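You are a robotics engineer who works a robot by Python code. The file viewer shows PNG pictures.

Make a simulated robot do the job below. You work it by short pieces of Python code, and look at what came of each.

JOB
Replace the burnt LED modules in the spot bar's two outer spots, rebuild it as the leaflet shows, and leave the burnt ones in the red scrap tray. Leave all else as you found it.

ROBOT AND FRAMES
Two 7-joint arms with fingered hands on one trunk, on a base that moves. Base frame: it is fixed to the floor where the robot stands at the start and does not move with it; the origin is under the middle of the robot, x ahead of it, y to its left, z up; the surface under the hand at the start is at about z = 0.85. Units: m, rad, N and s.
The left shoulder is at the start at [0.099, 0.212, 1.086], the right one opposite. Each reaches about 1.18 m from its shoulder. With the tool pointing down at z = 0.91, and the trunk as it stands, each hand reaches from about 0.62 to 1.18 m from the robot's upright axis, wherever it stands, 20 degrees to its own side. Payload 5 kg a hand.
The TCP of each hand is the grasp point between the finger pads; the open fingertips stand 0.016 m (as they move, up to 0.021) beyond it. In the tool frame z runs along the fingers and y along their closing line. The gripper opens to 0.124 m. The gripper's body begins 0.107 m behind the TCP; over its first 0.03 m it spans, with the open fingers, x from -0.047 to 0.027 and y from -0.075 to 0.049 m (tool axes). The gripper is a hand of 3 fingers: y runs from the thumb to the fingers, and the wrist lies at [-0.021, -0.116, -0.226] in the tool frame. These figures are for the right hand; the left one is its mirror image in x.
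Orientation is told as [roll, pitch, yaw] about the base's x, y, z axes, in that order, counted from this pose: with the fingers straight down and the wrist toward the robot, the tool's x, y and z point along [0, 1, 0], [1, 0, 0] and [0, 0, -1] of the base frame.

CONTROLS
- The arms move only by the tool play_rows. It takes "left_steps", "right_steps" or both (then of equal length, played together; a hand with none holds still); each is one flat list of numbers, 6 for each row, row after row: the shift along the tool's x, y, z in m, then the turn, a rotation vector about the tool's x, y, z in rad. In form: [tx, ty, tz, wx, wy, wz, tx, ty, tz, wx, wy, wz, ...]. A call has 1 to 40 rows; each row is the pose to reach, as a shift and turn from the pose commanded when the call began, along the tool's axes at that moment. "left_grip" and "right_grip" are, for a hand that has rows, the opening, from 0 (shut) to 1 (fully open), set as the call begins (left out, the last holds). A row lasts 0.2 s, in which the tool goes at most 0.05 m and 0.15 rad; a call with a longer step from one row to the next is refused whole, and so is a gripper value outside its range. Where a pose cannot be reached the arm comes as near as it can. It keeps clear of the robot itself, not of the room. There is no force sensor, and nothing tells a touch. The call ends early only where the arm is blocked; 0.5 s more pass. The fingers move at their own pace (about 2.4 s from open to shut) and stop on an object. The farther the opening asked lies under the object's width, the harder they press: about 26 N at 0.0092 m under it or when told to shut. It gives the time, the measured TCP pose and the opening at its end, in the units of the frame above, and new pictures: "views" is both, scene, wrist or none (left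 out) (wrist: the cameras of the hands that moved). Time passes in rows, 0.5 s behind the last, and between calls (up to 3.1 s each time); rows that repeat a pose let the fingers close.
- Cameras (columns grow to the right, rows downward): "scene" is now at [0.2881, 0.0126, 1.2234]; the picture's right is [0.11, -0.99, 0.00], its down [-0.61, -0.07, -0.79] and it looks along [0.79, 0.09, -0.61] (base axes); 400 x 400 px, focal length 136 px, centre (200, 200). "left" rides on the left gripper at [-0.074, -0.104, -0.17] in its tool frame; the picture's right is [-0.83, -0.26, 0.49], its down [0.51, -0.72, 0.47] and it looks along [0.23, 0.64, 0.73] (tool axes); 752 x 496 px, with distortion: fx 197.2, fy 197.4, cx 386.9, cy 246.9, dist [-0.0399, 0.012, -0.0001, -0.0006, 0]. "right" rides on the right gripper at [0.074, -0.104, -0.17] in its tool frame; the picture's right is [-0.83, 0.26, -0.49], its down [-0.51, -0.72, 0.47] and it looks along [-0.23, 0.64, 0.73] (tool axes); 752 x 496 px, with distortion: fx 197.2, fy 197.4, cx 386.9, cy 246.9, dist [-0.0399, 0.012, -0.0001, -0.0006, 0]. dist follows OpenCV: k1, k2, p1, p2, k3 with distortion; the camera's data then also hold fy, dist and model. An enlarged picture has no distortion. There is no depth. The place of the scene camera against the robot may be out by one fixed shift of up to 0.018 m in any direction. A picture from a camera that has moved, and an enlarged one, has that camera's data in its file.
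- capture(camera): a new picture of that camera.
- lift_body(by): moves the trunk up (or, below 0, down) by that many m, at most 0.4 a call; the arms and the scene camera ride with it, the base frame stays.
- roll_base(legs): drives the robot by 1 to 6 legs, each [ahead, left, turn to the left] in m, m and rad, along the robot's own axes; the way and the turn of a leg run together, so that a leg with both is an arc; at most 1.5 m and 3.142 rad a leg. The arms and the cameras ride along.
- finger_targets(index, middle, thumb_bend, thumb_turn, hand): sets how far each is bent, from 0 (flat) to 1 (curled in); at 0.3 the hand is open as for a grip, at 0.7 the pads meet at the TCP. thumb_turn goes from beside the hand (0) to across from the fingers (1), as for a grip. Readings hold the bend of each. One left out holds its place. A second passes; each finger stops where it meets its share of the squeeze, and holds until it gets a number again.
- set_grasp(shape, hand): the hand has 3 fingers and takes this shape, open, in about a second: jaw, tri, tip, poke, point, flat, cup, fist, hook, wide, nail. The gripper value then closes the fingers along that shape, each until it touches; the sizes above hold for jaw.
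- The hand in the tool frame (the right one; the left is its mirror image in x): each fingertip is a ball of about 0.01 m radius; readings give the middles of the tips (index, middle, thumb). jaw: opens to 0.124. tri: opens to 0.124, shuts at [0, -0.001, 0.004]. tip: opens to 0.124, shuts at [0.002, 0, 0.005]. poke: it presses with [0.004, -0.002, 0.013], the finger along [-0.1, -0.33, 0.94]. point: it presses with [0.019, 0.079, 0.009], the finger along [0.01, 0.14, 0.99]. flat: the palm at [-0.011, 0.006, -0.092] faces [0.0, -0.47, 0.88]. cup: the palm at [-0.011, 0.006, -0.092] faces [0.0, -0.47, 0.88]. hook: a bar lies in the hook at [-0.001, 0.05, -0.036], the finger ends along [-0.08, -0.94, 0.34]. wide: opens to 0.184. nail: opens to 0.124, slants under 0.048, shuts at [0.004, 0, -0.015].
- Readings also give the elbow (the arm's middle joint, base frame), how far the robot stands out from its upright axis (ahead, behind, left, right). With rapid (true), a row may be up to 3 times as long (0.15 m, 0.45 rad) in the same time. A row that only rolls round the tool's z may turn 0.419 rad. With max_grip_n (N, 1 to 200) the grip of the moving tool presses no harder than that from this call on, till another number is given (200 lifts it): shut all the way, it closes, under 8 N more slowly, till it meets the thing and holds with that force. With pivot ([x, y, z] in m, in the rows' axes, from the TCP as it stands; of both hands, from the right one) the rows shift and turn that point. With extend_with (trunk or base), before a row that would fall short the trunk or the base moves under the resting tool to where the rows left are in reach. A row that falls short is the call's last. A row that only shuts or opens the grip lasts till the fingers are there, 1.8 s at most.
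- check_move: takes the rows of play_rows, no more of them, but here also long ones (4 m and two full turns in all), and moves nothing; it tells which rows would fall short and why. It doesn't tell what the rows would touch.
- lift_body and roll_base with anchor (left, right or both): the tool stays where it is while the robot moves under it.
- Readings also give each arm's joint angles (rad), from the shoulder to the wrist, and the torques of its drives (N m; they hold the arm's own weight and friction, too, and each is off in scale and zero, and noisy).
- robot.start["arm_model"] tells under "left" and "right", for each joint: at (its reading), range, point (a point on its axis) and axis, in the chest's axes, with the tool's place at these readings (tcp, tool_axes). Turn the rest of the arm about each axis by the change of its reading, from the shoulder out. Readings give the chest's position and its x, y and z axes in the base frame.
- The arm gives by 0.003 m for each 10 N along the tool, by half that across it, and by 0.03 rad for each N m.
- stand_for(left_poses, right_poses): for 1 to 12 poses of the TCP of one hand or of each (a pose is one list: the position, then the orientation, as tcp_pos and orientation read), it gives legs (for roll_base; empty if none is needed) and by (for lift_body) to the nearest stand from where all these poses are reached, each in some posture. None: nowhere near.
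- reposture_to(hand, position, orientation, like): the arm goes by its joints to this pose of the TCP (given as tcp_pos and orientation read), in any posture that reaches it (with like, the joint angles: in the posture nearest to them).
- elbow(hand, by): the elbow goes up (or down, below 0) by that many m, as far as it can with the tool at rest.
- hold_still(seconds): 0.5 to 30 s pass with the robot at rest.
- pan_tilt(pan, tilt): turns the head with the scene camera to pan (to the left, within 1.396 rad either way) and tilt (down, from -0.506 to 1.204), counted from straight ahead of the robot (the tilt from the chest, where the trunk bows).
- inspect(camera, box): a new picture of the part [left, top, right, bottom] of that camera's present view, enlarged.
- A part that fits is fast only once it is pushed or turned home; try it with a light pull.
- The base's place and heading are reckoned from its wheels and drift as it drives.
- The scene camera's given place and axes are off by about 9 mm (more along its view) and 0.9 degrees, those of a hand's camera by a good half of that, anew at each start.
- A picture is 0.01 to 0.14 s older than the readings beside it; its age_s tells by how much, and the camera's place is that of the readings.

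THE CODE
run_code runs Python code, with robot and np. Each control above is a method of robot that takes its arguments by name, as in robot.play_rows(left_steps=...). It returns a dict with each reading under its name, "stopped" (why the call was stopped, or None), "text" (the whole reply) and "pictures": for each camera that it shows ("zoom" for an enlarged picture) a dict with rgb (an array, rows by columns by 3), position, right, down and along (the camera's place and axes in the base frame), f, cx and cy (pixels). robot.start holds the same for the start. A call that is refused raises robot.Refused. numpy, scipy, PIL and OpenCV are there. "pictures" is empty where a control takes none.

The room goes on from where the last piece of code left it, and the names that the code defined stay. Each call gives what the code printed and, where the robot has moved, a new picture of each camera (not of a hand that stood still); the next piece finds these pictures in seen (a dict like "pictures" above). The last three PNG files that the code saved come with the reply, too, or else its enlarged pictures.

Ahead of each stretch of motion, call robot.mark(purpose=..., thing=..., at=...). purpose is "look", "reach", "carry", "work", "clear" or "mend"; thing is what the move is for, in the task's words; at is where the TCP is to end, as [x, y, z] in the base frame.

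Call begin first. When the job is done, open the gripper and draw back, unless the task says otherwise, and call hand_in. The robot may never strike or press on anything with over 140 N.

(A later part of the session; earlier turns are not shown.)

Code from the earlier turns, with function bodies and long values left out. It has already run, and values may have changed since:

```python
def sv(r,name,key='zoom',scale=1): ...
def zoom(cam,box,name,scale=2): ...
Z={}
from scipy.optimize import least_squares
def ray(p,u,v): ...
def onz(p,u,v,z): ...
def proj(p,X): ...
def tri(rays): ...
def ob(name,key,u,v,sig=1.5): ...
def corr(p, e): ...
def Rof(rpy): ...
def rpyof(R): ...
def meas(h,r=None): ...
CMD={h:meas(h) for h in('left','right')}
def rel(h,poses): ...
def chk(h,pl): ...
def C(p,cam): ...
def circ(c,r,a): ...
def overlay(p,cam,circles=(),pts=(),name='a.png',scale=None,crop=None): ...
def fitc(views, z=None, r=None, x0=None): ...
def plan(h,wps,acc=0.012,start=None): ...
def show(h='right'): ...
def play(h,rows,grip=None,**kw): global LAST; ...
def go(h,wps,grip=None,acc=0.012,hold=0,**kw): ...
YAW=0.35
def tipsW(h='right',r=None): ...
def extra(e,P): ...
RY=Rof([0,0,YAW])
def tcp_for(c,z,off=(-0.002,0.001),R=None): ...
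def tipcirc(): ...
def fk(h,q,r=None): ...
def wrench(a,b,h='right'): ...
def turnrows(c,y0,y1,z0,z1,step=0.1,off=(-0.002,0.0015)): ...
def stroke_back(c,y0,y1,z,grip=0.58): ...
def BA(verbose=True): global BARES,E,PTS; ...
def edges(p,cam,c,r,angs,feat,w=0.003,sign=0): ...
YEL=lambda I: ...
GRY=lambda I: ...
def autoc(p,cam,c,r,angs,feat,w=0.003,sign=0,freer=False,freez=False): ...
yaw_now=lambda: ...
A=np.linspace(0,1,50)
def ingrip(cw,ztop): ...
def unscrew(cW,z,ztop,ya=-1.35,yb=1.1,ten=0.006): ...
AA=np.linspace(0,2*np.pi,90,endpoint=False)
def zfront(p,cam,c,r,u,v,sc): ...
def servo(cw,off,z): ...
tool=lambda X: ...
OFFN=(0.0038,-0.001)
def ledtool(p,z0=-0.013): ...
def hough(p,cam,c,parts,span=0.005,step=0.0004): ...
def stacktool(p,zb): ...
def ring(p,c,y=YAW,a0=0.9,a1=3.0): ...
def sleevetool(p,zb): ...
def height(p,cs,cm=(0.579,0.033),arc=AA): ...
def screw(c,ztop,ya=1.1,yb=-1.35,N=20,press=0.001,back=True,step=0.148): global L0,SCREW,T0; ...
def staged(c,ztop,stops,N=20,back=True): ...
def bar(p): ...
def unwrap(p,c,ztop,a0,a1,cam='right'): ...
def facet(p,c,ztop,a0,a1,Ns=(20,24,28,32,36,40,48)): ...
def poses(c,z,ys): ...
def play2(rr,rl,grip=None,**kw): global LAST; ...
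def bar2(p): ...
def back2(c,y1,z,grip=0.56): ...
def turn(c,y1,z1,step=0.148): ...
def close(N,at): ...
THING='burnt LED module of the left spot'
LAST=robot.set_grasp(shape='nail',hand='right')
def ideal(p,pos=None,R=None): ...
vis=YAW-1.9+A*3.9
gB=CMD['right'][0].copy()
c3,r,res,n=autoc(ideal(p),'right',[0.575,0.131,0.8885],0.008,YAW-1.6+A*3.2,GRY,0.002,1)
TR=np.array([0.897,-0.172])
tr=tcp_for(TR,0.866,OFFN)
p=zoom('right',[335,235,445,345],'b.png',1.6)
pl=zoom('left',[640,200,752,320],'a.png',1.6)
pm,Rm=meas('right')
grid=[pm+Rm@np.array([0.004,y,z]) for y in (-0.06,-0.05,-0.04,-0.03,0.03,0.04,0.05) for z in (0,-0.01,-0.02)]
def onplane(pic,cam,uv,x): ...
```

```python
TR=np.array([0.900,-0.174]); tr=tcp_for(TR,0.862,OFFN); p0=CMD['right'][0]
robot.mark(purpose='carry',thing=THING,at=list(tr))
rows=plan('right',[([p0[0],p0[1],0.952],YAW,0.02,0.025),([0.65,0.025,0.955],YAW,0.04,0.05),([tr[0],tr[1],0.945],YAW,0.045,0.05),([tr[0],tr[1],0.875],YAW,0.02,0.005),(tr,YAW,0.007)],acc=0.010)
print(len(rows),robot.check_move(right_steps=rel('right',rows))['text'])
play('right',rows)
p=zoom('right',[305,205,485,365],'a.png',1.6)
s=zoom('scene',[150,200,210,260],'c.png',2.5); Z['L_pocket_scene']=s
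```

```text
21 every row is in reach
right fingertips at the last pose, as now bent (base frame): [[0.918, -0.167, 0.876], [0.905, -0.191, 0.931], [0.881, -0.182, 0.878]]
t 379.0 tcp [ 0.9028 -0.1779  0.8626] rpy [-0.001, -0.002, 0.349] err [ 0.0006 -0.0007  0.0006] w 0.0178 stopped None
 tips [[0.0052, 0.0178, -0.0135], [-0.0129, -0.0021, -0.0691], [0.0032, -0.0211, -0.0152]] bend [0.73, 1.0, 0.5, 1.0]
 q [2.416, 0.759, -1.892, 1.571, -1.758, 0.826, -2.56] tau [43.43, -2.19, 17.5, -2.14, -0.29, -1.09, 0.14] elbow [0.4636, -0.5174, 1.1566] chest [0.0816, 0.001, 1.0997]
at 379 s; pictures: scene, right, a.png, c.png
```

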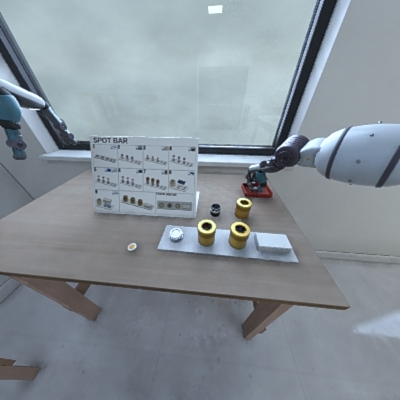

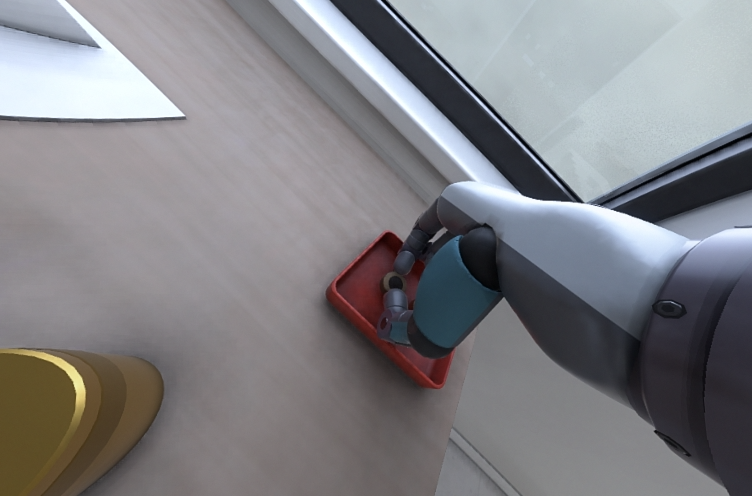

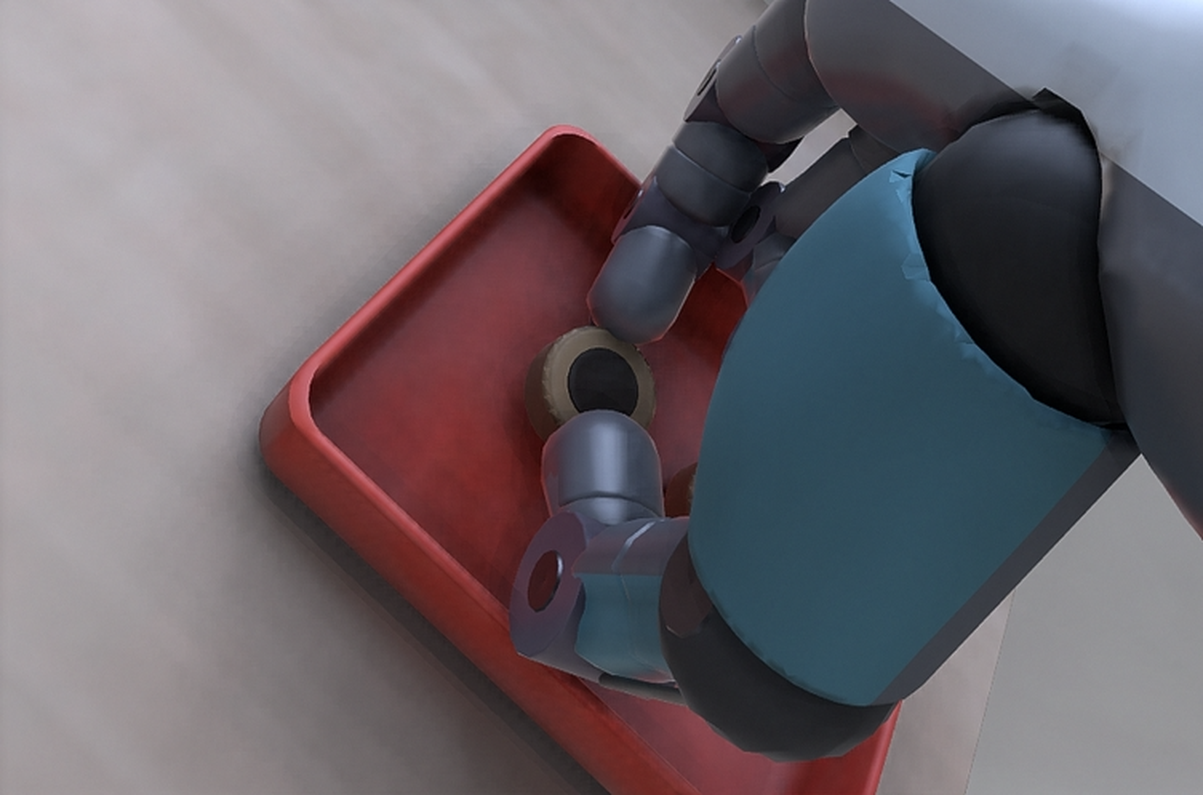

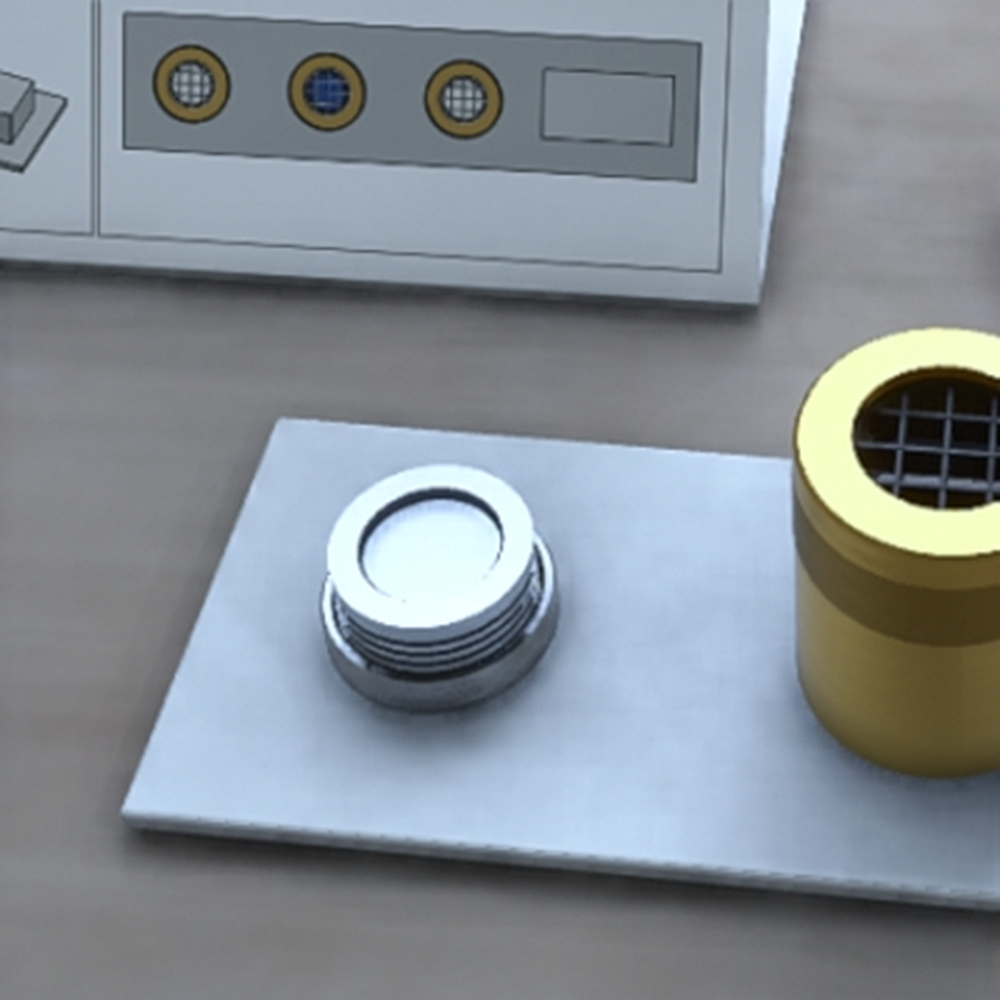

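```python
print('pocket scene',hough(s,'scene',(0.575,0.133),[(0.8803,0.020,AA,GRY,-1),(0.8803,0.0144,AA[(AA<1.8)|(AA>5.0)],GRY,1)],span=0.004))
cA=np.array([0.5205,0.2622]); hA=tcp_for(cA,0.868,OFFN); p0=CMD['right'][0]
rows=plan('right',[([p0[0],p0[1],0.95],YAW,0.025,0.04),([0.64,0.03,0.96],YAW,0.048,0.06),([hA[0]+0.005,hA[1]-0.01,0.95],YAW,0.045,0.05),([hA[0],hA[1],0.885],YAW,0.025,0.005),(hA,YAW,0.012)],acc=0.012)
t=robot.check_move(right_steps=rel('right',rows+[(hA-[0,0,0.021],RY)]))['text']; print(len(rows),t)
assert t.startswith('every row')
robot.mark(purpose='clear',thing=THING,at=[p0[0],p0[1],0.93])
play('right',[CMD['right']],grip=0.29)
THING='new LED module for the left spot'
robot.mark(purpose='reach',thing=THING,at=[hA[0],hA[1],0.8473])
play('right',rows)
p=zoom('right',[335,235,445,345],'a.png',1.6)
c3,r,res,n=autoc(ideal(p),'right',[cA[0],cA[1],0.8605],0.008,vis,YEL,0.003,-1); print(c3,res,RY.T@(c3-CMD['right'][0]))
s=zoom('scene',[225,165,290,215],'c.png',2.5)
```

```text
pocket scene (array([0.575 , 0.1336]), np.float64(0.8566568458437277))
22 every row is in reach
right fingertips at the last pose, as now bent (base frame): [[0.539, 0.27, 0.861], [0.525, 0.246, 0.916], [0.502, 0.254, 0.863]]
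t 380.5 tcp [ 0.9026 -0.1774  0.8639] rpy [-0.001, -0.002, 0.349] err [ 0.0004 -0.0002  0.0019] w 0.0428 stopped None
 tips [[0.0038, 0.0315, -0.015], [-0.0135, -0.005, -0.0576], [0.0028, -0.0329, -0.0155]] bend [0.68, 0.93, 0.47, 1.0]
 q [2.417, 0.757, -1.892, 1.569, -1.752, 0.829, -2.562] tau [40.51, -2.21, 15.55, -1.76, -0.33, -0.7, 0.14] elbow [0.4627, -0.5149, 1.156] chest [0.0814, 0.0011, 1.0997]
t 385.3 tcp [0.5225 0.2594 0.8675] rpy [-0.001, 0.0, 0.349] err [-0.0002  0.0004 -0.0005] w 0.0353 stopped None
 tips [[0.0039, 0.0277, -0.0142], [-0.013, -0.004, -0.057], [0.0024, -0.0291, -0.016]] bend [0.7, 0.93, 0.5, 1.0]
 q [2.513, 0.049, -1.784, 2.096, -2.053, 1.354, -1.325] tau [35.52, 6.12, 15.57, -2.61, -1.19, 0.27, 0.23] elbow [0.5573, -0.2002, 1.2258] chest [0.0828, -0.0004, 1.0982]
[0.5224 0.2593 0.8605] 5.718427556019971e-05 [ 0.0005 -0.0002  0.0075]
at 385 s; pictures: scene, right, a.png, c.png
```

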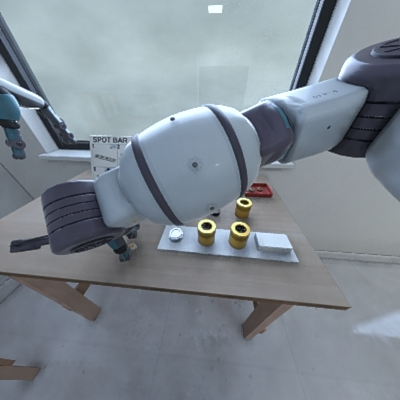

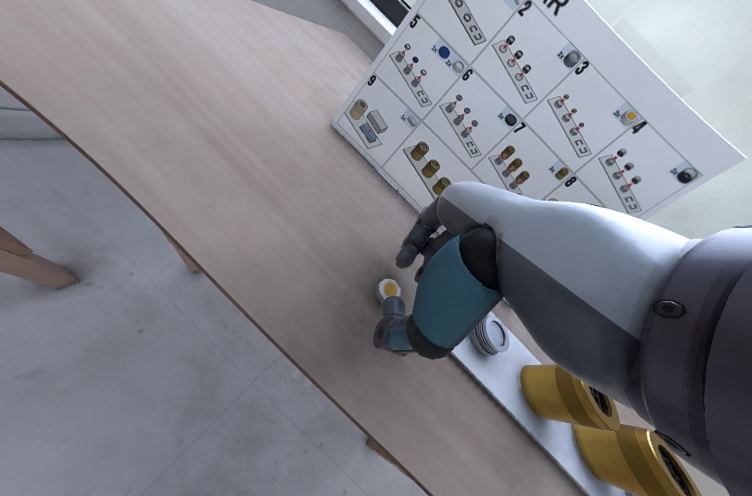

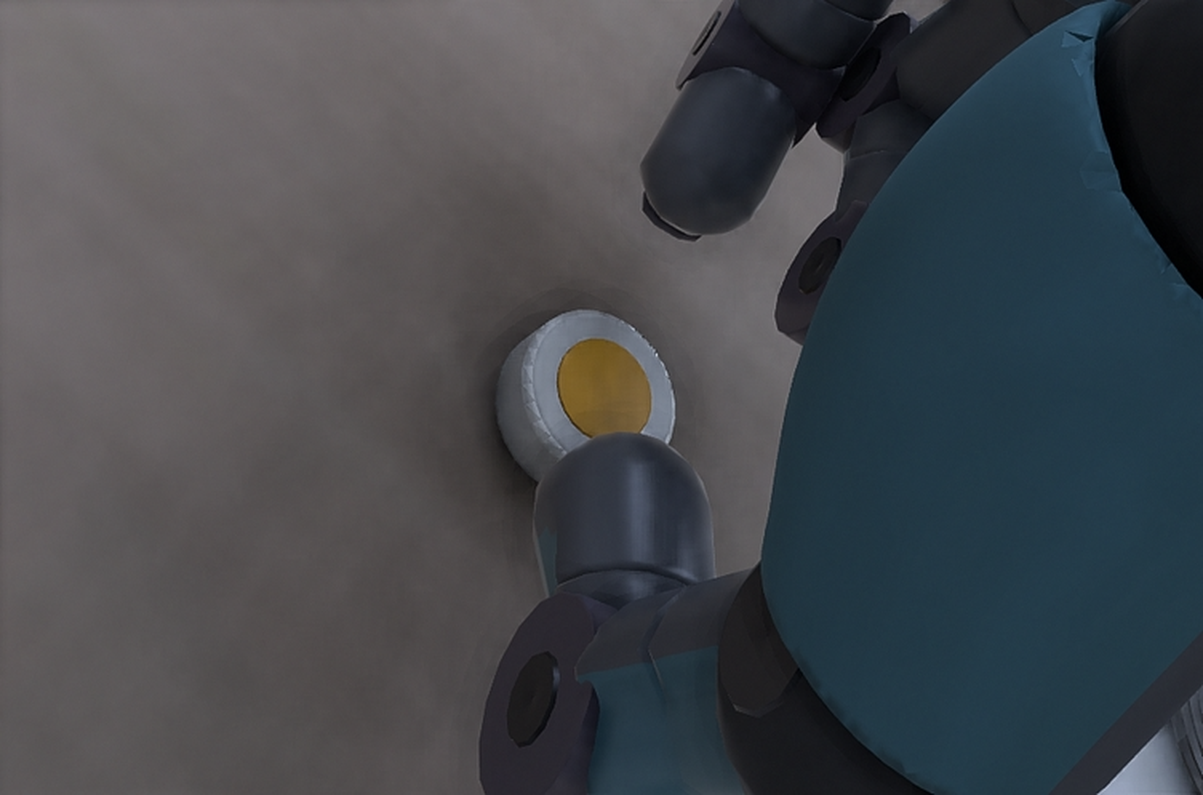

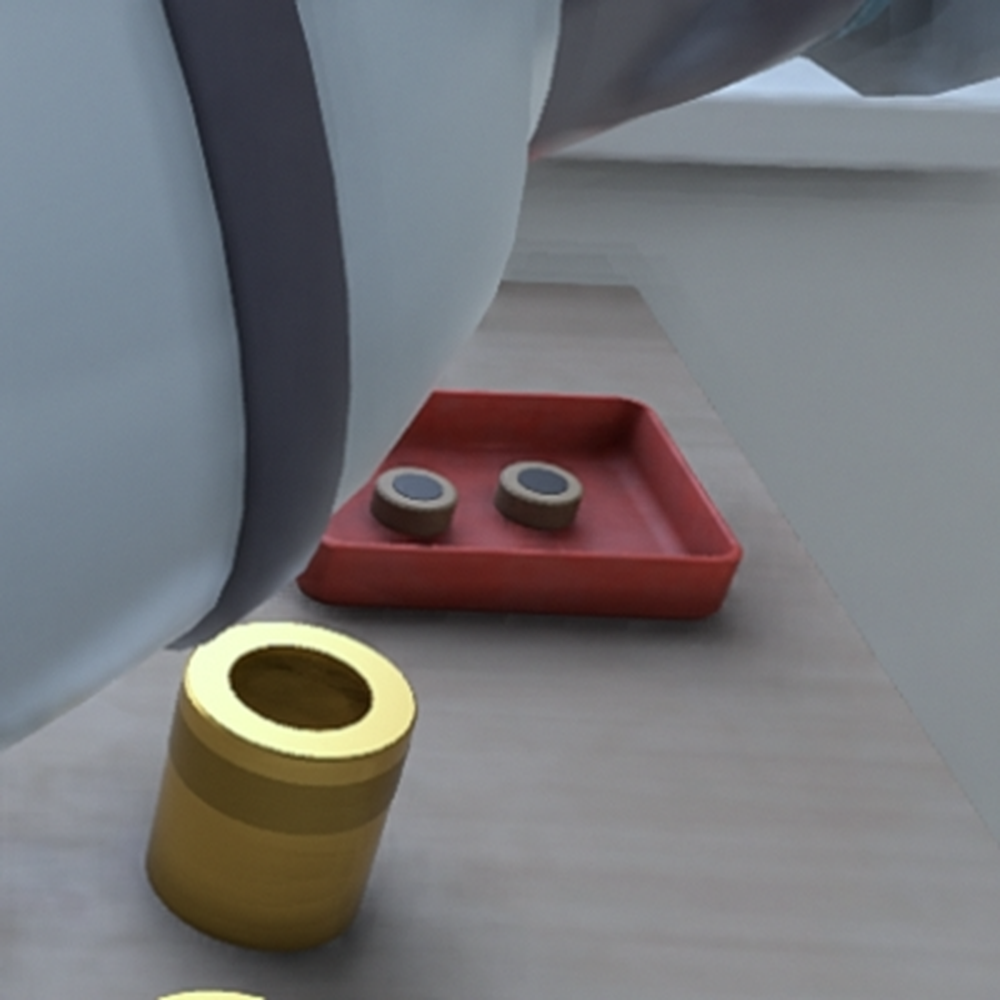

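```python
g=CMD['right'][0]+RY@np.array([-0.0028,0.0003,0]); g[2]=0.8478
go('right',[([g[0],g[1],0.861],YAW,0.005,0.002),(g,YAW,0.005)],acc=0.003)
p=zoom('right',[345,245,435,335],'a.png',1.6)
c3,r,res,n=autoc(ideal(p),'right',[0.5224,0.2593,0.8605],0.008,vis,YEL,0.002,-1); print(c3,res,RY.T@(c3-CMD['right'][0]))
```

```text
t 386.8 tcp [0.5238 0.2566 0.8471] rpy [-0.001, 0.0, 0.349] err [-0.0002  0.0002 -0.0007] w 0.0353 stopped None
 tips [[0.0039, 0.0277, -0.0142], [-0.013, -0.004, -0.057], [0.0024, -0.0291, -0.016]] bend [0.7, 0.93, 0.5, 1.0]
 q [2.487, 0.047, -1.813, 2.1, -2.094, 1.347, -1.309] tau [35.3, 6.07, 15.35, -2.1, -1.22, 0.16, 0.24] elbow [0.5622, -0.2021, 1.2111] chest [0.0827, -0.0004, 1.0982]
[0.5227 0.2599 0.8605] 6.308342774624491e-05 [ 0.0037 -0.     -0.0127]
at 387 s; pictures: scene, right, a.png
```

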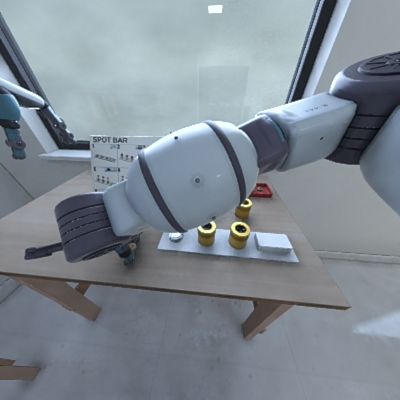

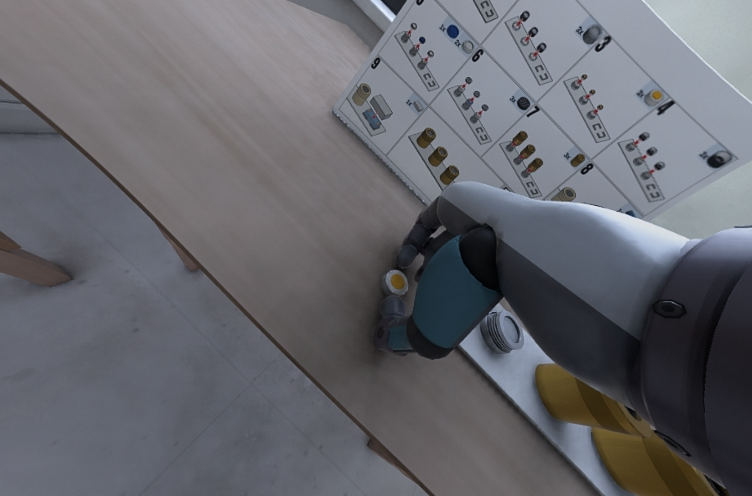

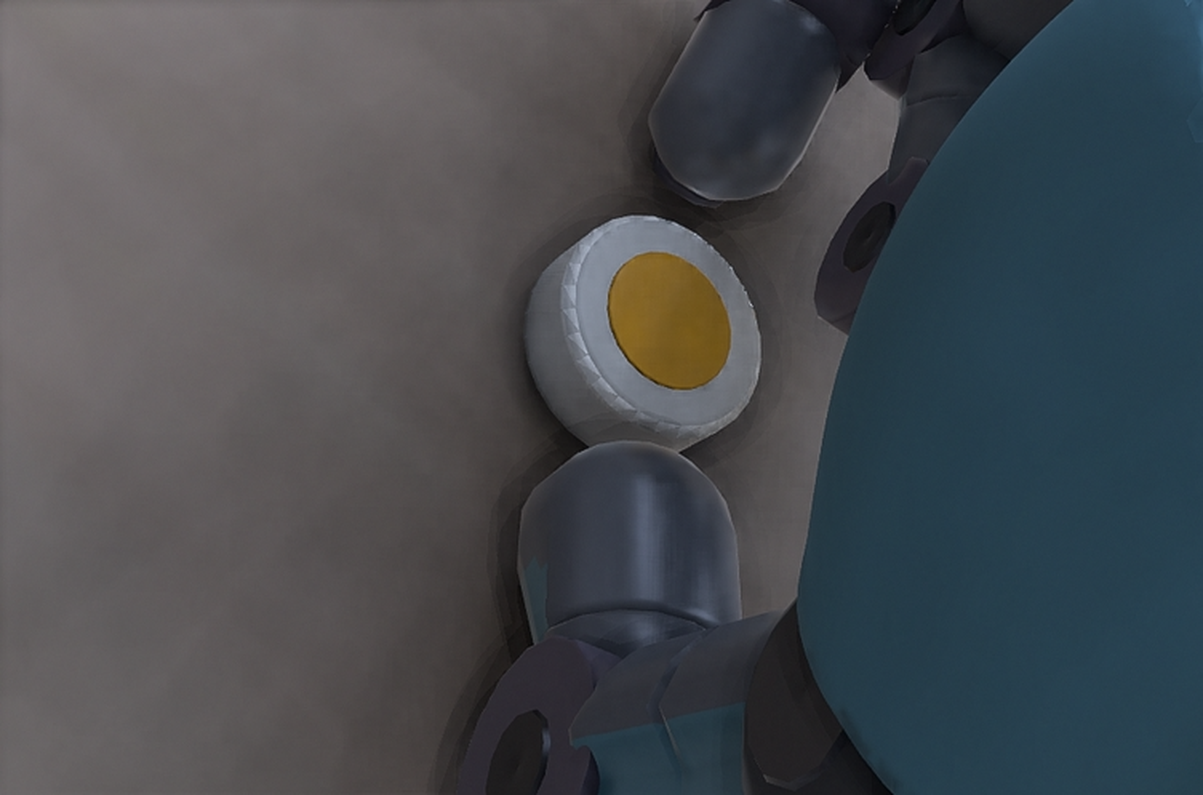

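```python
gA=CMD['right'][0].copy()
play('right',[CMD['right']],grip=0.0,max_grip_n=5)
p=zoom('right',[345,245,435,335],'a.png',1.6)
c3,r,res,n=autoc(ideal(p),'right',[0.5224,0.2593,0.8605],0.008,vis,YEL,0.002,-1); off=RY.T@(c3-CMD['right'][0]); print(c3,res,off)
assert LAST['right_gripper_width']>0.015
hP=gB.copy(); hP[:2]+=(RY@np.array([0.0037-off[0],-0.0008-off[1],0]))[:2]; hP[2]=0.892
robot.mark(purpose='carry',thing=THING,at=[hP[0],hP[1],0.8755])
rows=[(gA+[0,0,d],RY) for d in (0.004,0.011,0.019)]
rows+=plan('right',[([gA[0],gA[1],0.912],YAW,0.016,0.025),([hP[0],hP[1],0.912],YAW,0.03,0.018),(hP,YAW,0.01)],acc=0.012,start=rows[-1])
print(len(rows),robot.check_move(right_steps=rel('right',rows))['text'])
play('right',rows)
p=zoom('right',[345,245,435,335],'b.png',1.6); pi_=ideal(p)
cl,r,res,n=autoc(pi_,'right',CMD['right'][0]+RY@np.array([off[0],off[1],off[2]]),0.008,vis,YEL,0.002,-1); print('LED',cl,res,RY.T@(cl-CMD['right'][0]))
cp,sc_=hough(pi_,'right',(0.5748,0.1307),[(0.8803,0.020,YAW+0.5+A*2.2,GRY,0),(0.8803,0.0144,YAW+0.9+A*1.8,GRY,0)],span=0.003); print('pocket',cp,sc_)
overlay(pi_,'right',[list(cl)+[0.008],[cp[0],cp[1],0.8803,0.020],[cp[0],cp[1],0.8803,0.0144]],[],'c.png')
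```

```text
t 388.3 tcp [0.5238 0.2566 0.8472] rpy [-0.001, 0.0, 0.349] err [-0.0002  0.0002 -0.0006] w 0.0206 stopped None
 tips [[0.0054, 0.0182, -0.015], [-0.0127, -0.0043, -0.0643], [0.0025, -0.0223, -0.0175]] bend [0.73, 0.97, 0.5, 1.0]
 q [2.487, 0.049, -1.812, 2.1, -2.094, 1.347, -1.309] tau [35.27, 5.07, 15.69, -2.25, -1.15, 0.2, 0.2] elbow [0.5622, -0.2021, 1.2111] chest [0.0827, -0.0004, 1.0982]
[0.5221 0.2597 0.8605] 7.49710120234795e-05 [ 0.0037 -0.0006 -0.0127]
14 every row is in reach
right fingertips at the last pose, as now bent (base frame): [[0.593, 0.138, 0.907], [0.578, 0.114, 0.956], [0.555, 0.122, 0.909]]
t 391.5 tcp [0.5762 0.128  0.8901] rpy [0.001, -0.001, 0.349] err [-0.0004  0.0005 -0.0019] w 0.0181 stopped None
 tips [[0.0038, 0.0167, -0.0153], [-0.0131, -0.003, -0.0677], [0.0031, -0.0221, -0.0163]] bend [0.73, 0.99, 0.5, 1.0]
 q [2.531, 0.382, -1.806, 2.234, -2.065, 1.279, -1.506] tau [36.38, 2.57, 15.23, -2.4, -1.16, 0.04, 0.24] elbow [0.5356, -0.3571, 1.2285] chest [0.0822, 0.0005, 1.0991]
LED [0.5718 0.1309 0.9047] 0.00016571280093605374 [ 0.0049 -0.0034 -0.0127]
pocket [0.5768 0.132 ] 0.7042581651460341
at 392 s; pictures: scene, right, a.png, b.png, c.png
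```

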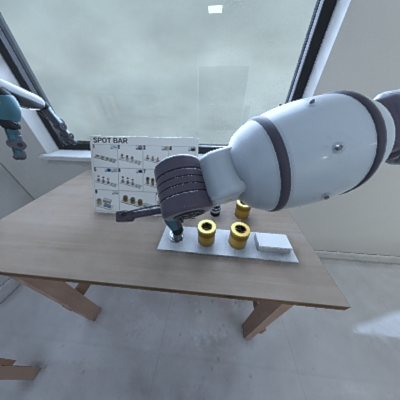

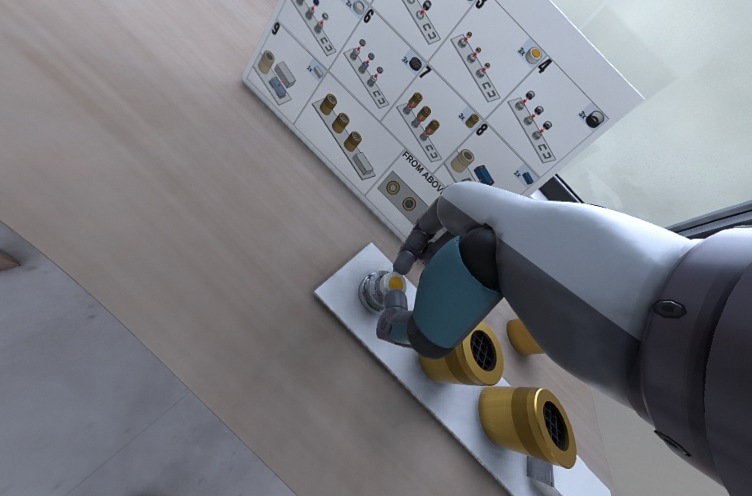

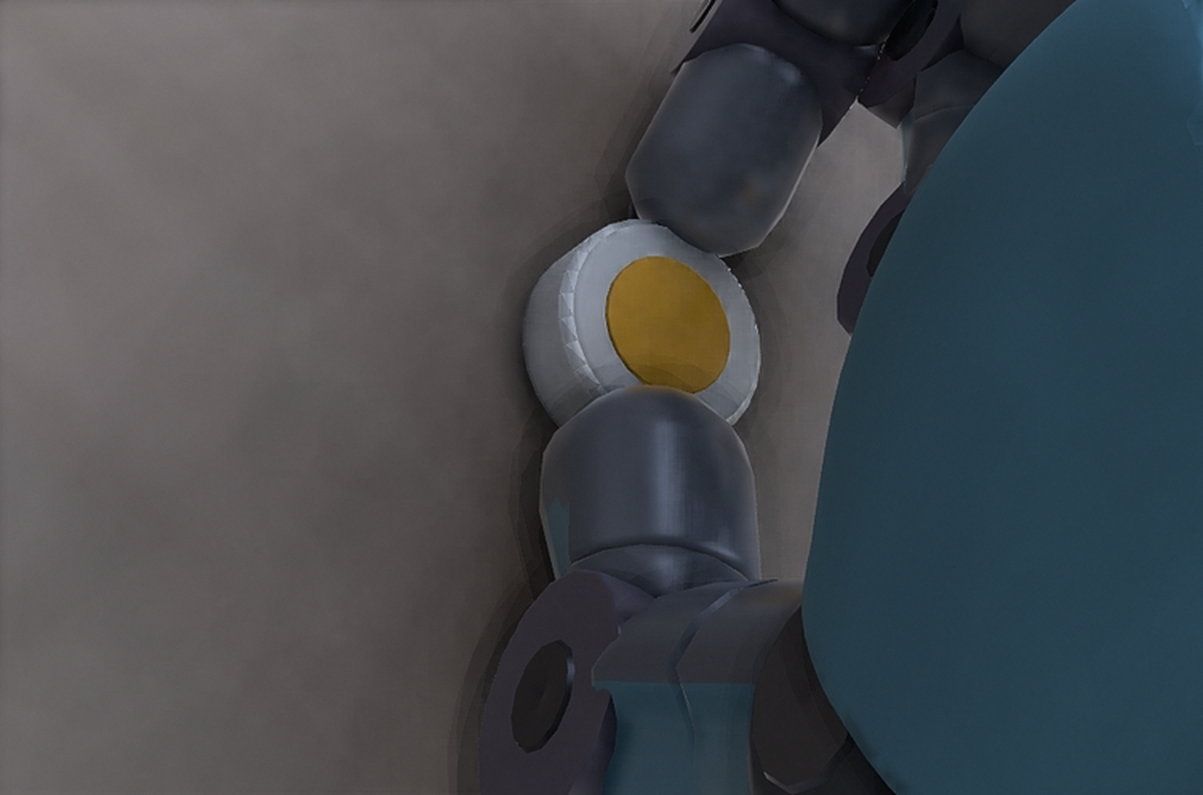

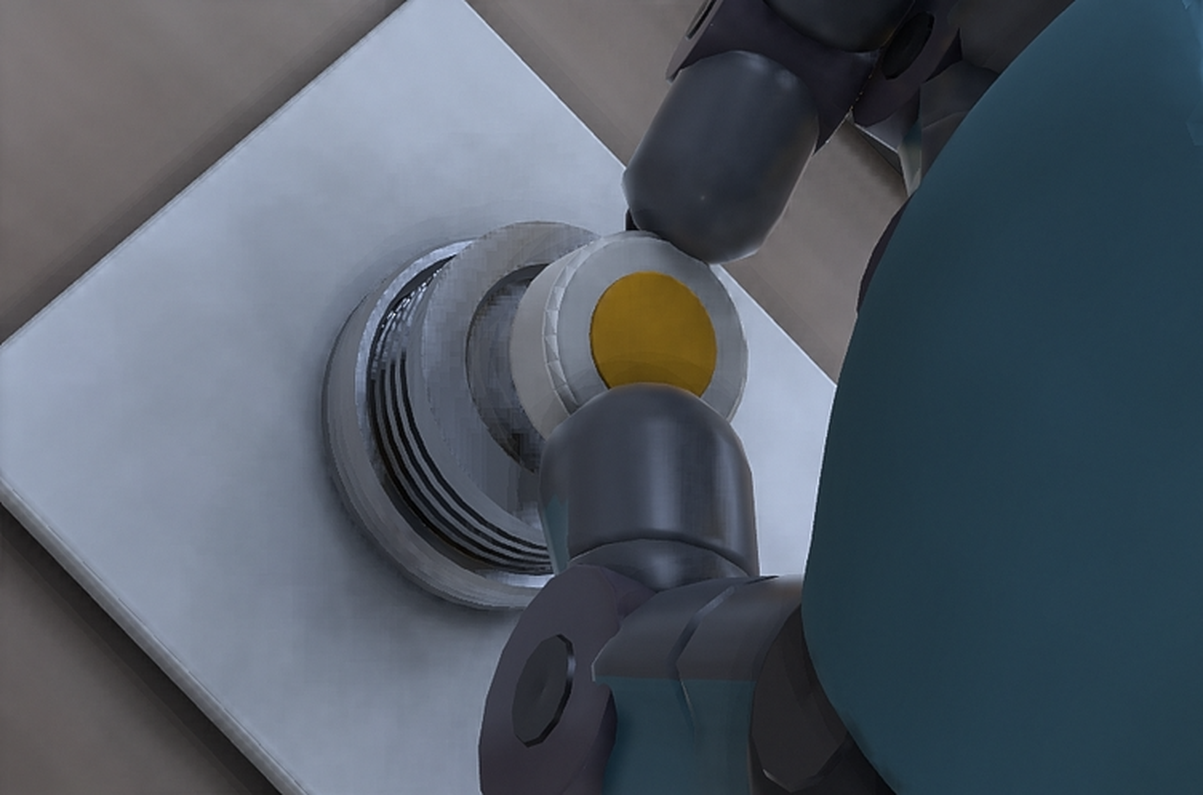

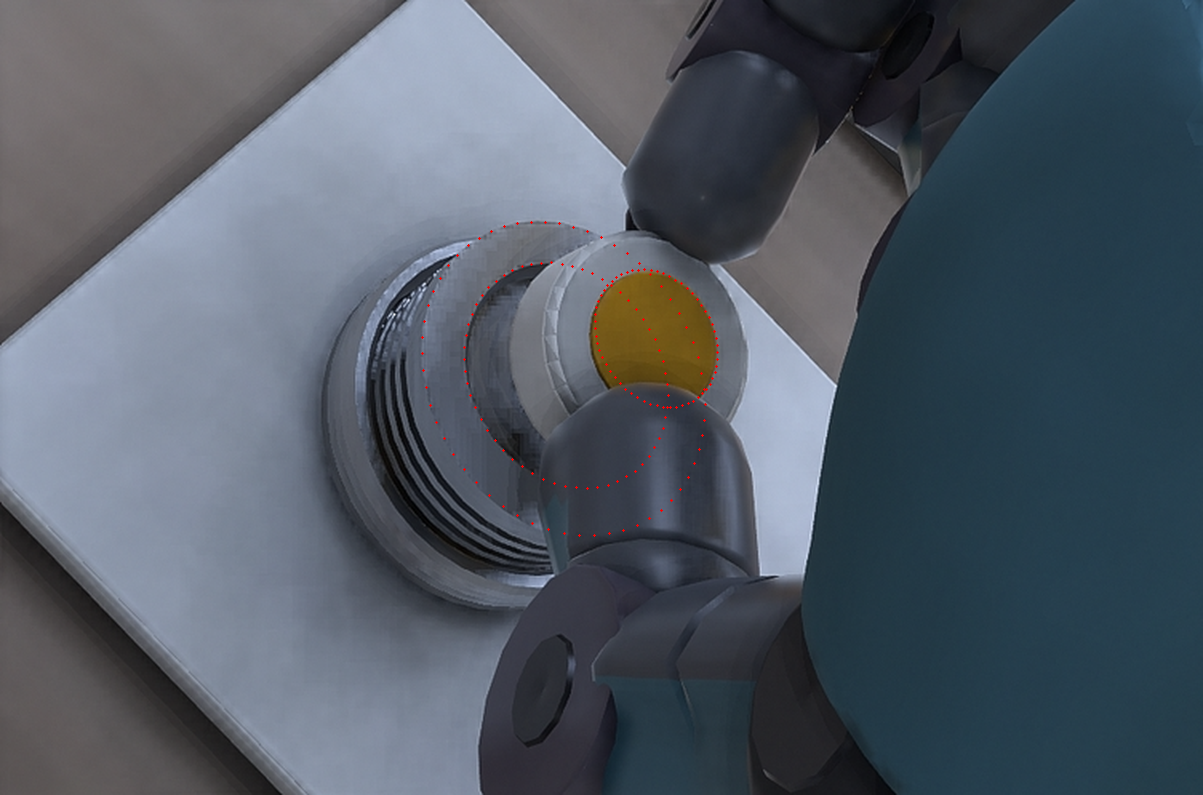

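```python
pl=zoom('left',[660,215,752,305],'a.png',1.6)
hl,sl=hough(pl,'left',(0.575,0.1335),[(0.8803,0.020,0.2+A*2.4,GRY,0),(0.8803,0.0144,0.4+A*1.6,GRY,0)],span=0.006); print('pocket left',hl,sl)
ll,r,res,n=autoc(pl,'left',[hl[0]-0.003,hl[1],0.902],0.008,AA,YEL,0.004,-1); print('LED left',ll,res)
ll,r,res,n=autoc(pl,'left',ll,0.008,AA,YEL,0.002,-1); print('LED left',ll,res)
overlay(pl,'left',[list(ll)+[0.008],[hl[0],hl[1],0.8803,0.020],[hl[0],hl[1],0.8803,0.0144]],[],'c.png')
cl2,r,res,n=autoc(pi_,'right',cl,0.008,YAW-1.5+A*3.4,YEL,0.0012,-1); print('LED right',cl2,res)
def rel3(pairs):
    Ms=[];bs=[]
    for pic,cam,led,ref in pairs:
        o=np.array(C(pic,cam)['position']); d=led-o; d/=np.linalg.norm(d); o=o-np.r_[ref,0.8803]
        M=np.eye(3)-np.outer(d,d); Ms.append(M); bs.append(M@o)
    x=np.linalg.lstsq(np.vstack(Ms),np.concatenate(bs),rcond=None)[0]
    return x,np.vstack(Ms)@x-np.concatenate(bs)
print(rel3([(pi_,'right',cl2,cp),(pl,'left',ll,hl)]))
```

```text
pocket left [0.5764 0.1346] 0.7042115873186228
LED left [0.5728 0.1337 0.902 ] 0.00026519777550291276
LED left [0.5728 0.1338 0.902 ] 0.00020150280297314901
LED right [0.5718 0.1308 0.9047] 0.00015936356168857503
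(array([-0.0034, -0.0014,  0.0217]), array([-0.0002,  0.0003, -0.0003,  0.0002, -0.0003,  0.0003]))
at 392 s; pictures: a.png, c.png
```

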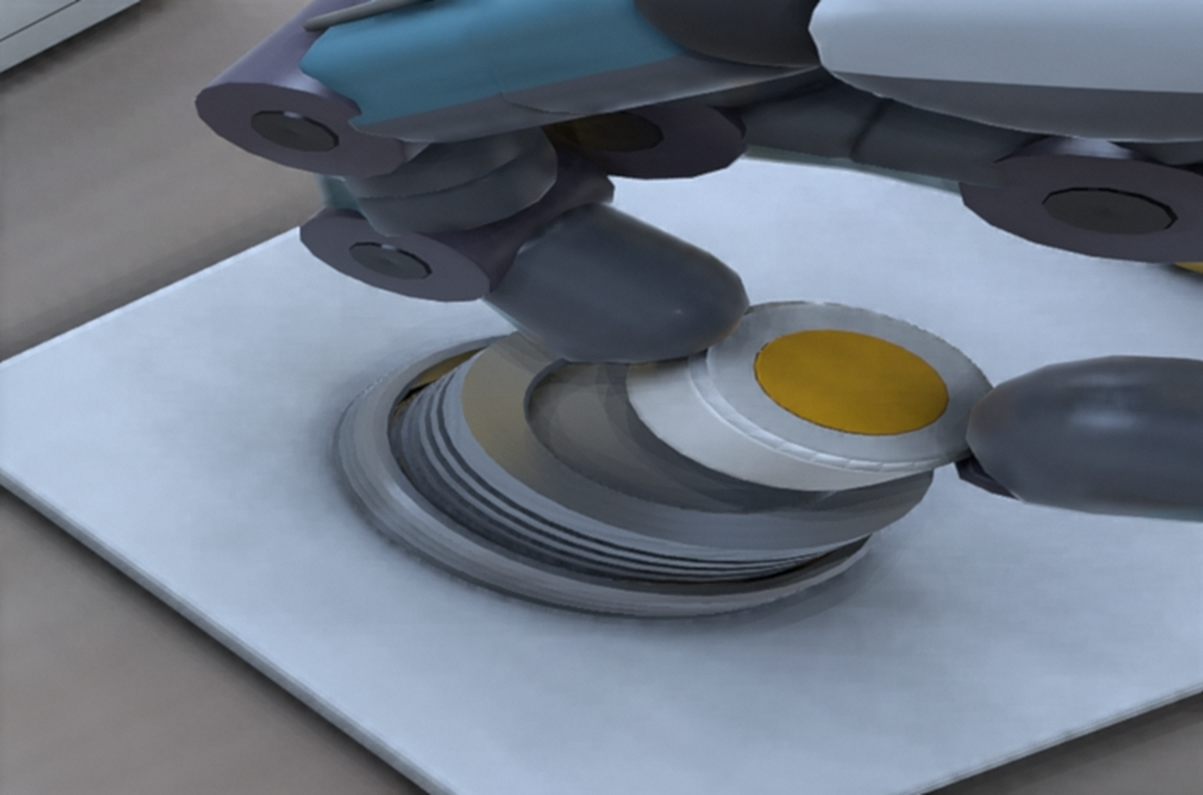

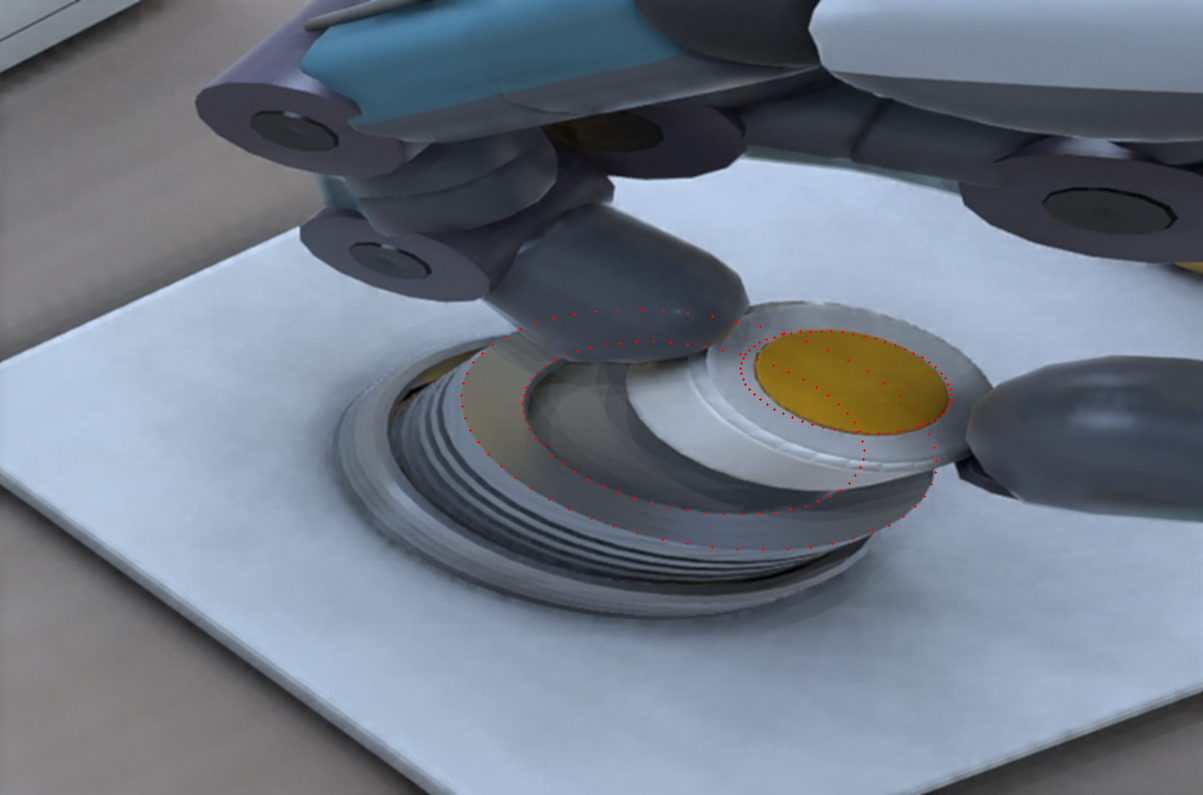

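```python
def discpose(views,x0):
    R_=[]
    for pic,cam,led,ref,angs in views:
        e=edges(pic,cam,np.array(led),0.008,angs,YEL,0.0016,-1); e=e[e[:,2]>0.5*np.median(e[:,2])]
        for u,v,_ in e:
            o,d=ray(C(pic,cam),u,v); R_.append((o-np.r_[ref,0.8803],d))
    O=np.array([a for a,b in R_]); D=np.array([b for a,b in R_])
    def f(x):
        n=np.array([x[3],x[4],1]); n/=np.linalg.norm(n); t=((x[:3]-O)@n)/(D@n); P=O+D*t[:,None]
        return np.linalg.norm(P-x[:3],axis=1)-0.008
    s=least_squares(f,np.r_[x0,0,0],loss='cauchy',f_scale=0.0001,x_scale=[.001,.001,.001,.1,.1])
    n=np.array([s.x[3],s.x[4],1]); n/=np.linalg.norm(n)
    return s.x[:3],n,np.median(np.abs(s.fun)),s.x[:3]-n*0.0102
r_=discpose([(pi_,'right',cl2,cp,YAW-1.7+A*3.6),(pl,'left',ll,hl,AA)],[-0.0034,-0.0014,0.0217]); print(r_)
```

```text
(array([-0.0039, -0.0014,  0.0215]), array([-0.1566, -0.0736,  0.9849]), np.float64(9.46801747823368e-05), array([-0.0023, -0.0007,  0.0114]))
at 392 s; pictures: none, as the robot has not moved
```

```python
g=CMD['right'][0]+[0.0021,0.0006,0]; g[2]=0.8765
go('right',[([g[0],g[1],0.886],YAW,0.004,0.002),(g,YAW,0.003)],acc=0.003)
p=zoom('right',[345,245,435,335],'b.png',1.6); pi_=ideal(p)
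pl=zoom('left',[660,215,752,305],'a.png',1.6)
def ledfit(pi_,pl,z=0.8895):
    cp,s1=hough(pi_,'right',(0.5762,0.1315),[(0.8803,0.020,YAW+0.5+A*2.2,GRY,0)],span=0.003)
    hl,s2=hough(pl,'left',(0.5764,0.1346),[(0.8803,0.020,0.7+A*1.7,GRY,0)],span=0.002)
    a,r,res,n=autoc(pi_,'right',[cp[0],cp[1],z],0.008,YAW-1.5+A*3.4,YEL,0.003,-1)
    b,r,res2,n=autoc(pl,'left',[hl[0],hl[1],z],0.008,AA,YEL,0.003,-1)
    print(cp,hl,round(s1,2),round(s2,2),a,b)
    return discpose([(pi_,'right',a,cp,YAW-1.7+A*3.6),(pl,'left',b,hl,AA)],[0,0,z-0.8803])
print(ledfit(pi_,pl))
```

```text
t 393.1 tcp [0.5789 0.1276 0.8769] rpy [0.0, -0.002, 0.351] err [ 0.0002 -0.0005  0.0004] w 0.0182 stopped None
 tips [[0.0056, 0.018, -0.0151], [-0.0131, -0.003, -0.0677], [0.0034, -0.0221, -0.0164]] bend [0.73, 0.99, 0.5, 1.0]
 q [2.508, 0.377, -1.82, 2.227, -2.094, 1.274, -1.499] tau [34.41, 1.25, 13.61, -2.0, -0.85, -0.07, 0.17] elbow [0.539, -0.3567, 1.2171] chest [0.082, 0.0005, 1.0992]
[0.5743 0.1315] [0.5764 0.1347] 0.8 0.78 [0.5746 0.1314 0.8895] [0.5762 0.1347 0.8895]
(array([-0.0002, -0.0001,  0.0092]), array([-0.1008, -0.0449,  0.9939]), np.float64(4.654837590705764e-05), array([ 0.0008,  0.0004, -0.0009]))
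at 393 s; pictures: scene, right, b.png, a.png
```

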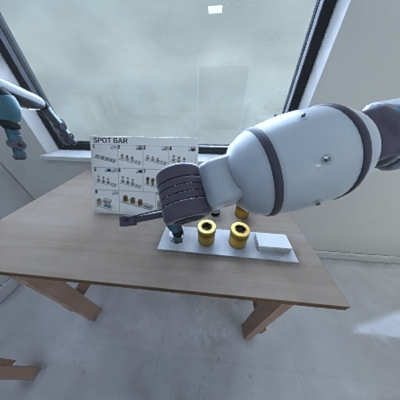

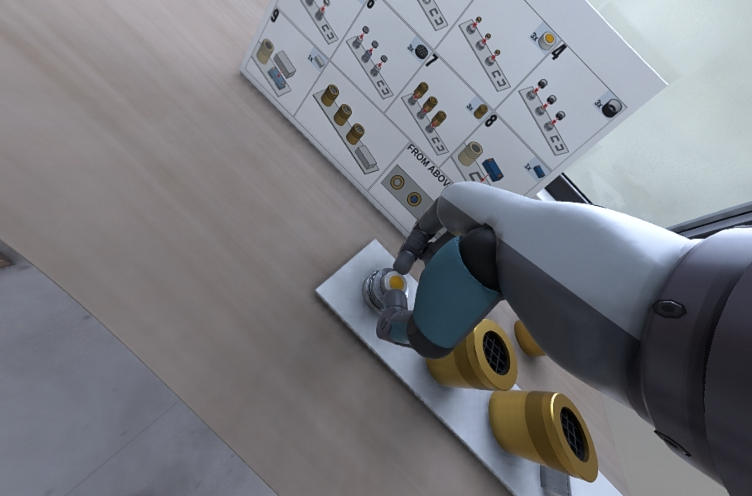

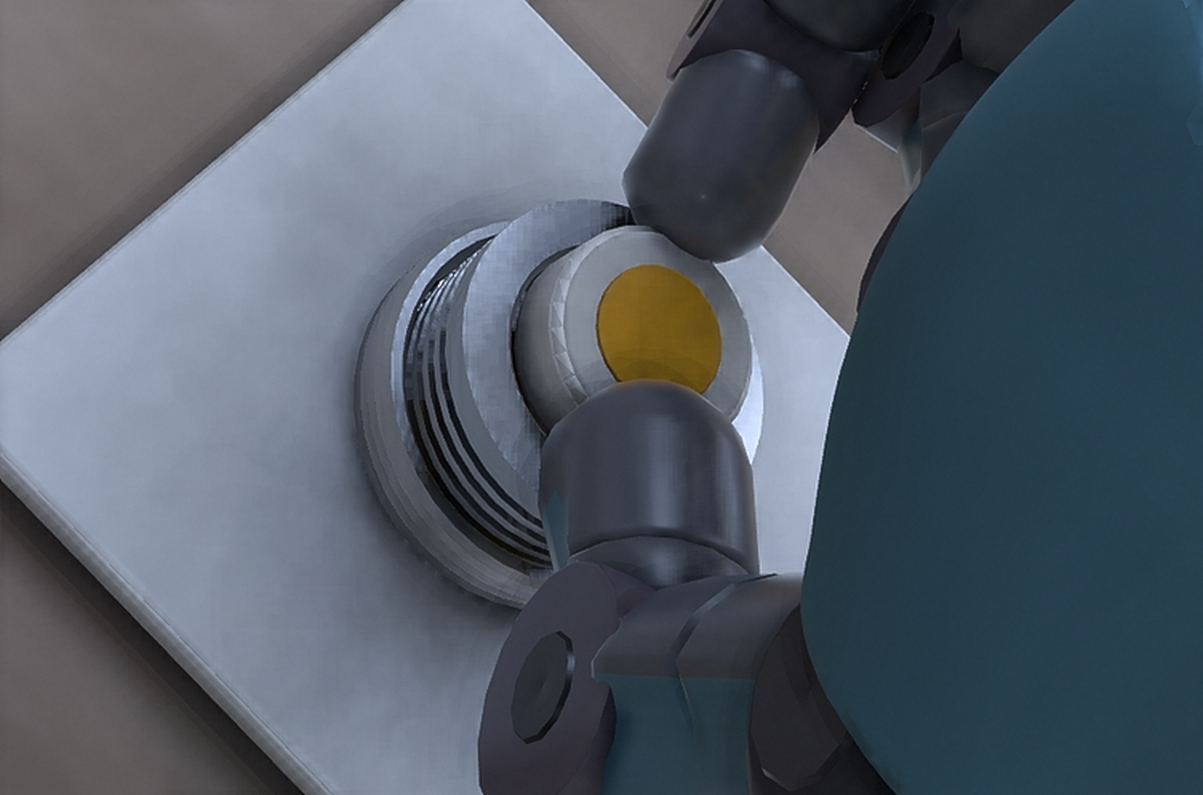

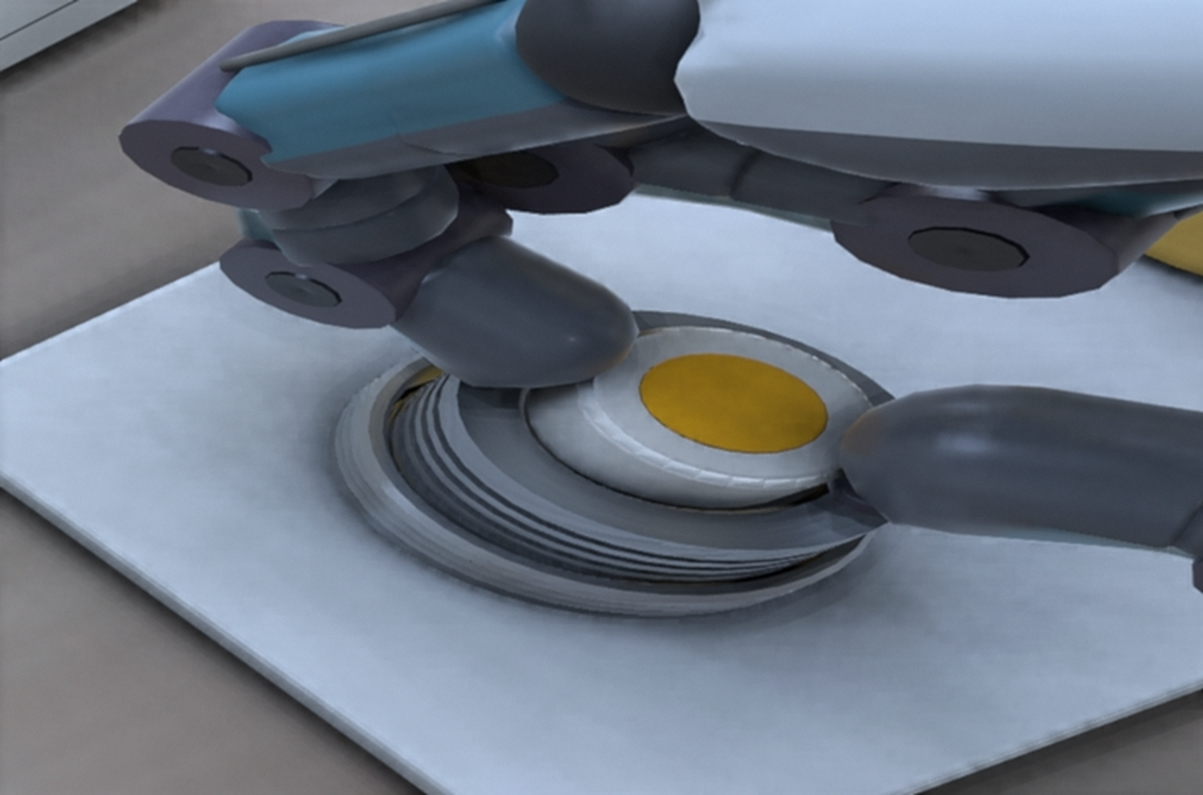

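```python
g=CMD['right'][0]+[-0.0007,-0.0003,-0.0008]
play('right',[(g,RY)])
robot.mark(purpose='clear',thing=THING,at=[g[0],g[1],0.92])
rows=[CMD['right']]*4+plan('right',[([g[0],g[1],0.92],YAW,0.014)],acc=0.006)
play('right',rows,grip=0.30)
p=zoom('right',[335,245,425,335],'b.png',1.6); pi_=ideal(p)
pl=zoom('left',[660,215,752,305],'a.png',1.6)
print(ledfit(pi_,pl,0.8885))
```

```text
t 393.5 tcp [0.5787 0.1279 0.8767] rpy [0.0, -0.002, 0.351] err [0.0007 0.0001 0.001 ] w 0.0186 stopped None
 tips [[0.0056, 0.018, -0.0151], [-0.0131, -0.003, -0.0677], [0.0034, -0.0221, -0.0164]] bend [0.73, 0.99, 0.5, 1.0]
 q [2.508, 0.375, -1.822, 2.229, -2.096, 1.276, -1.497] tau [34.17, 1.13, 13.58, -1.51, -0.74, 0.04, 0.13] elbow [0.5387, -0.3561, 1.2169] chest [0.0821, 0.0005, 1.0992]
t 396.8 tcp [0.5784 0.1286 0.9196] rpy [0.0, -0.002, 0.351] err [ 0.0004  0.0008 -0.0004] w 0.04 stopped None
 tips [[0.004, 0.0295, -0.0145], [-0.0132, -0.0041, -0.0575], [0.0021, -0.0308, -0.0167]] bend [0.69, 0.93, 0.5, 1.0]
 q [2.576, 0.389, -1.77, 2.222, -1.993, 1.283, -1.541] tau [35.69, 2.42, 15.01, -3.76, -1.06, -0.02, 0.16] elbow [0.5268, -0.3598, 1.2465] chest [0.0832, -0.0002, 1.0955]
[0.5746 0.131 ] [0.5765 0.1348] 0.89 0.39 [0.5743 0.1305 0.8885] [0.576  0.1345 0.8885]
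(array([-0.0004, -0.0004,  0.0081]), array([-0.0209, -0.0029,  0.9998]), np.float64(5.540148598230134e-05), array([-0.0002, -0.0004, -0.0021]))
at 397 s; pictures: scene, right, b.png, a.png
```

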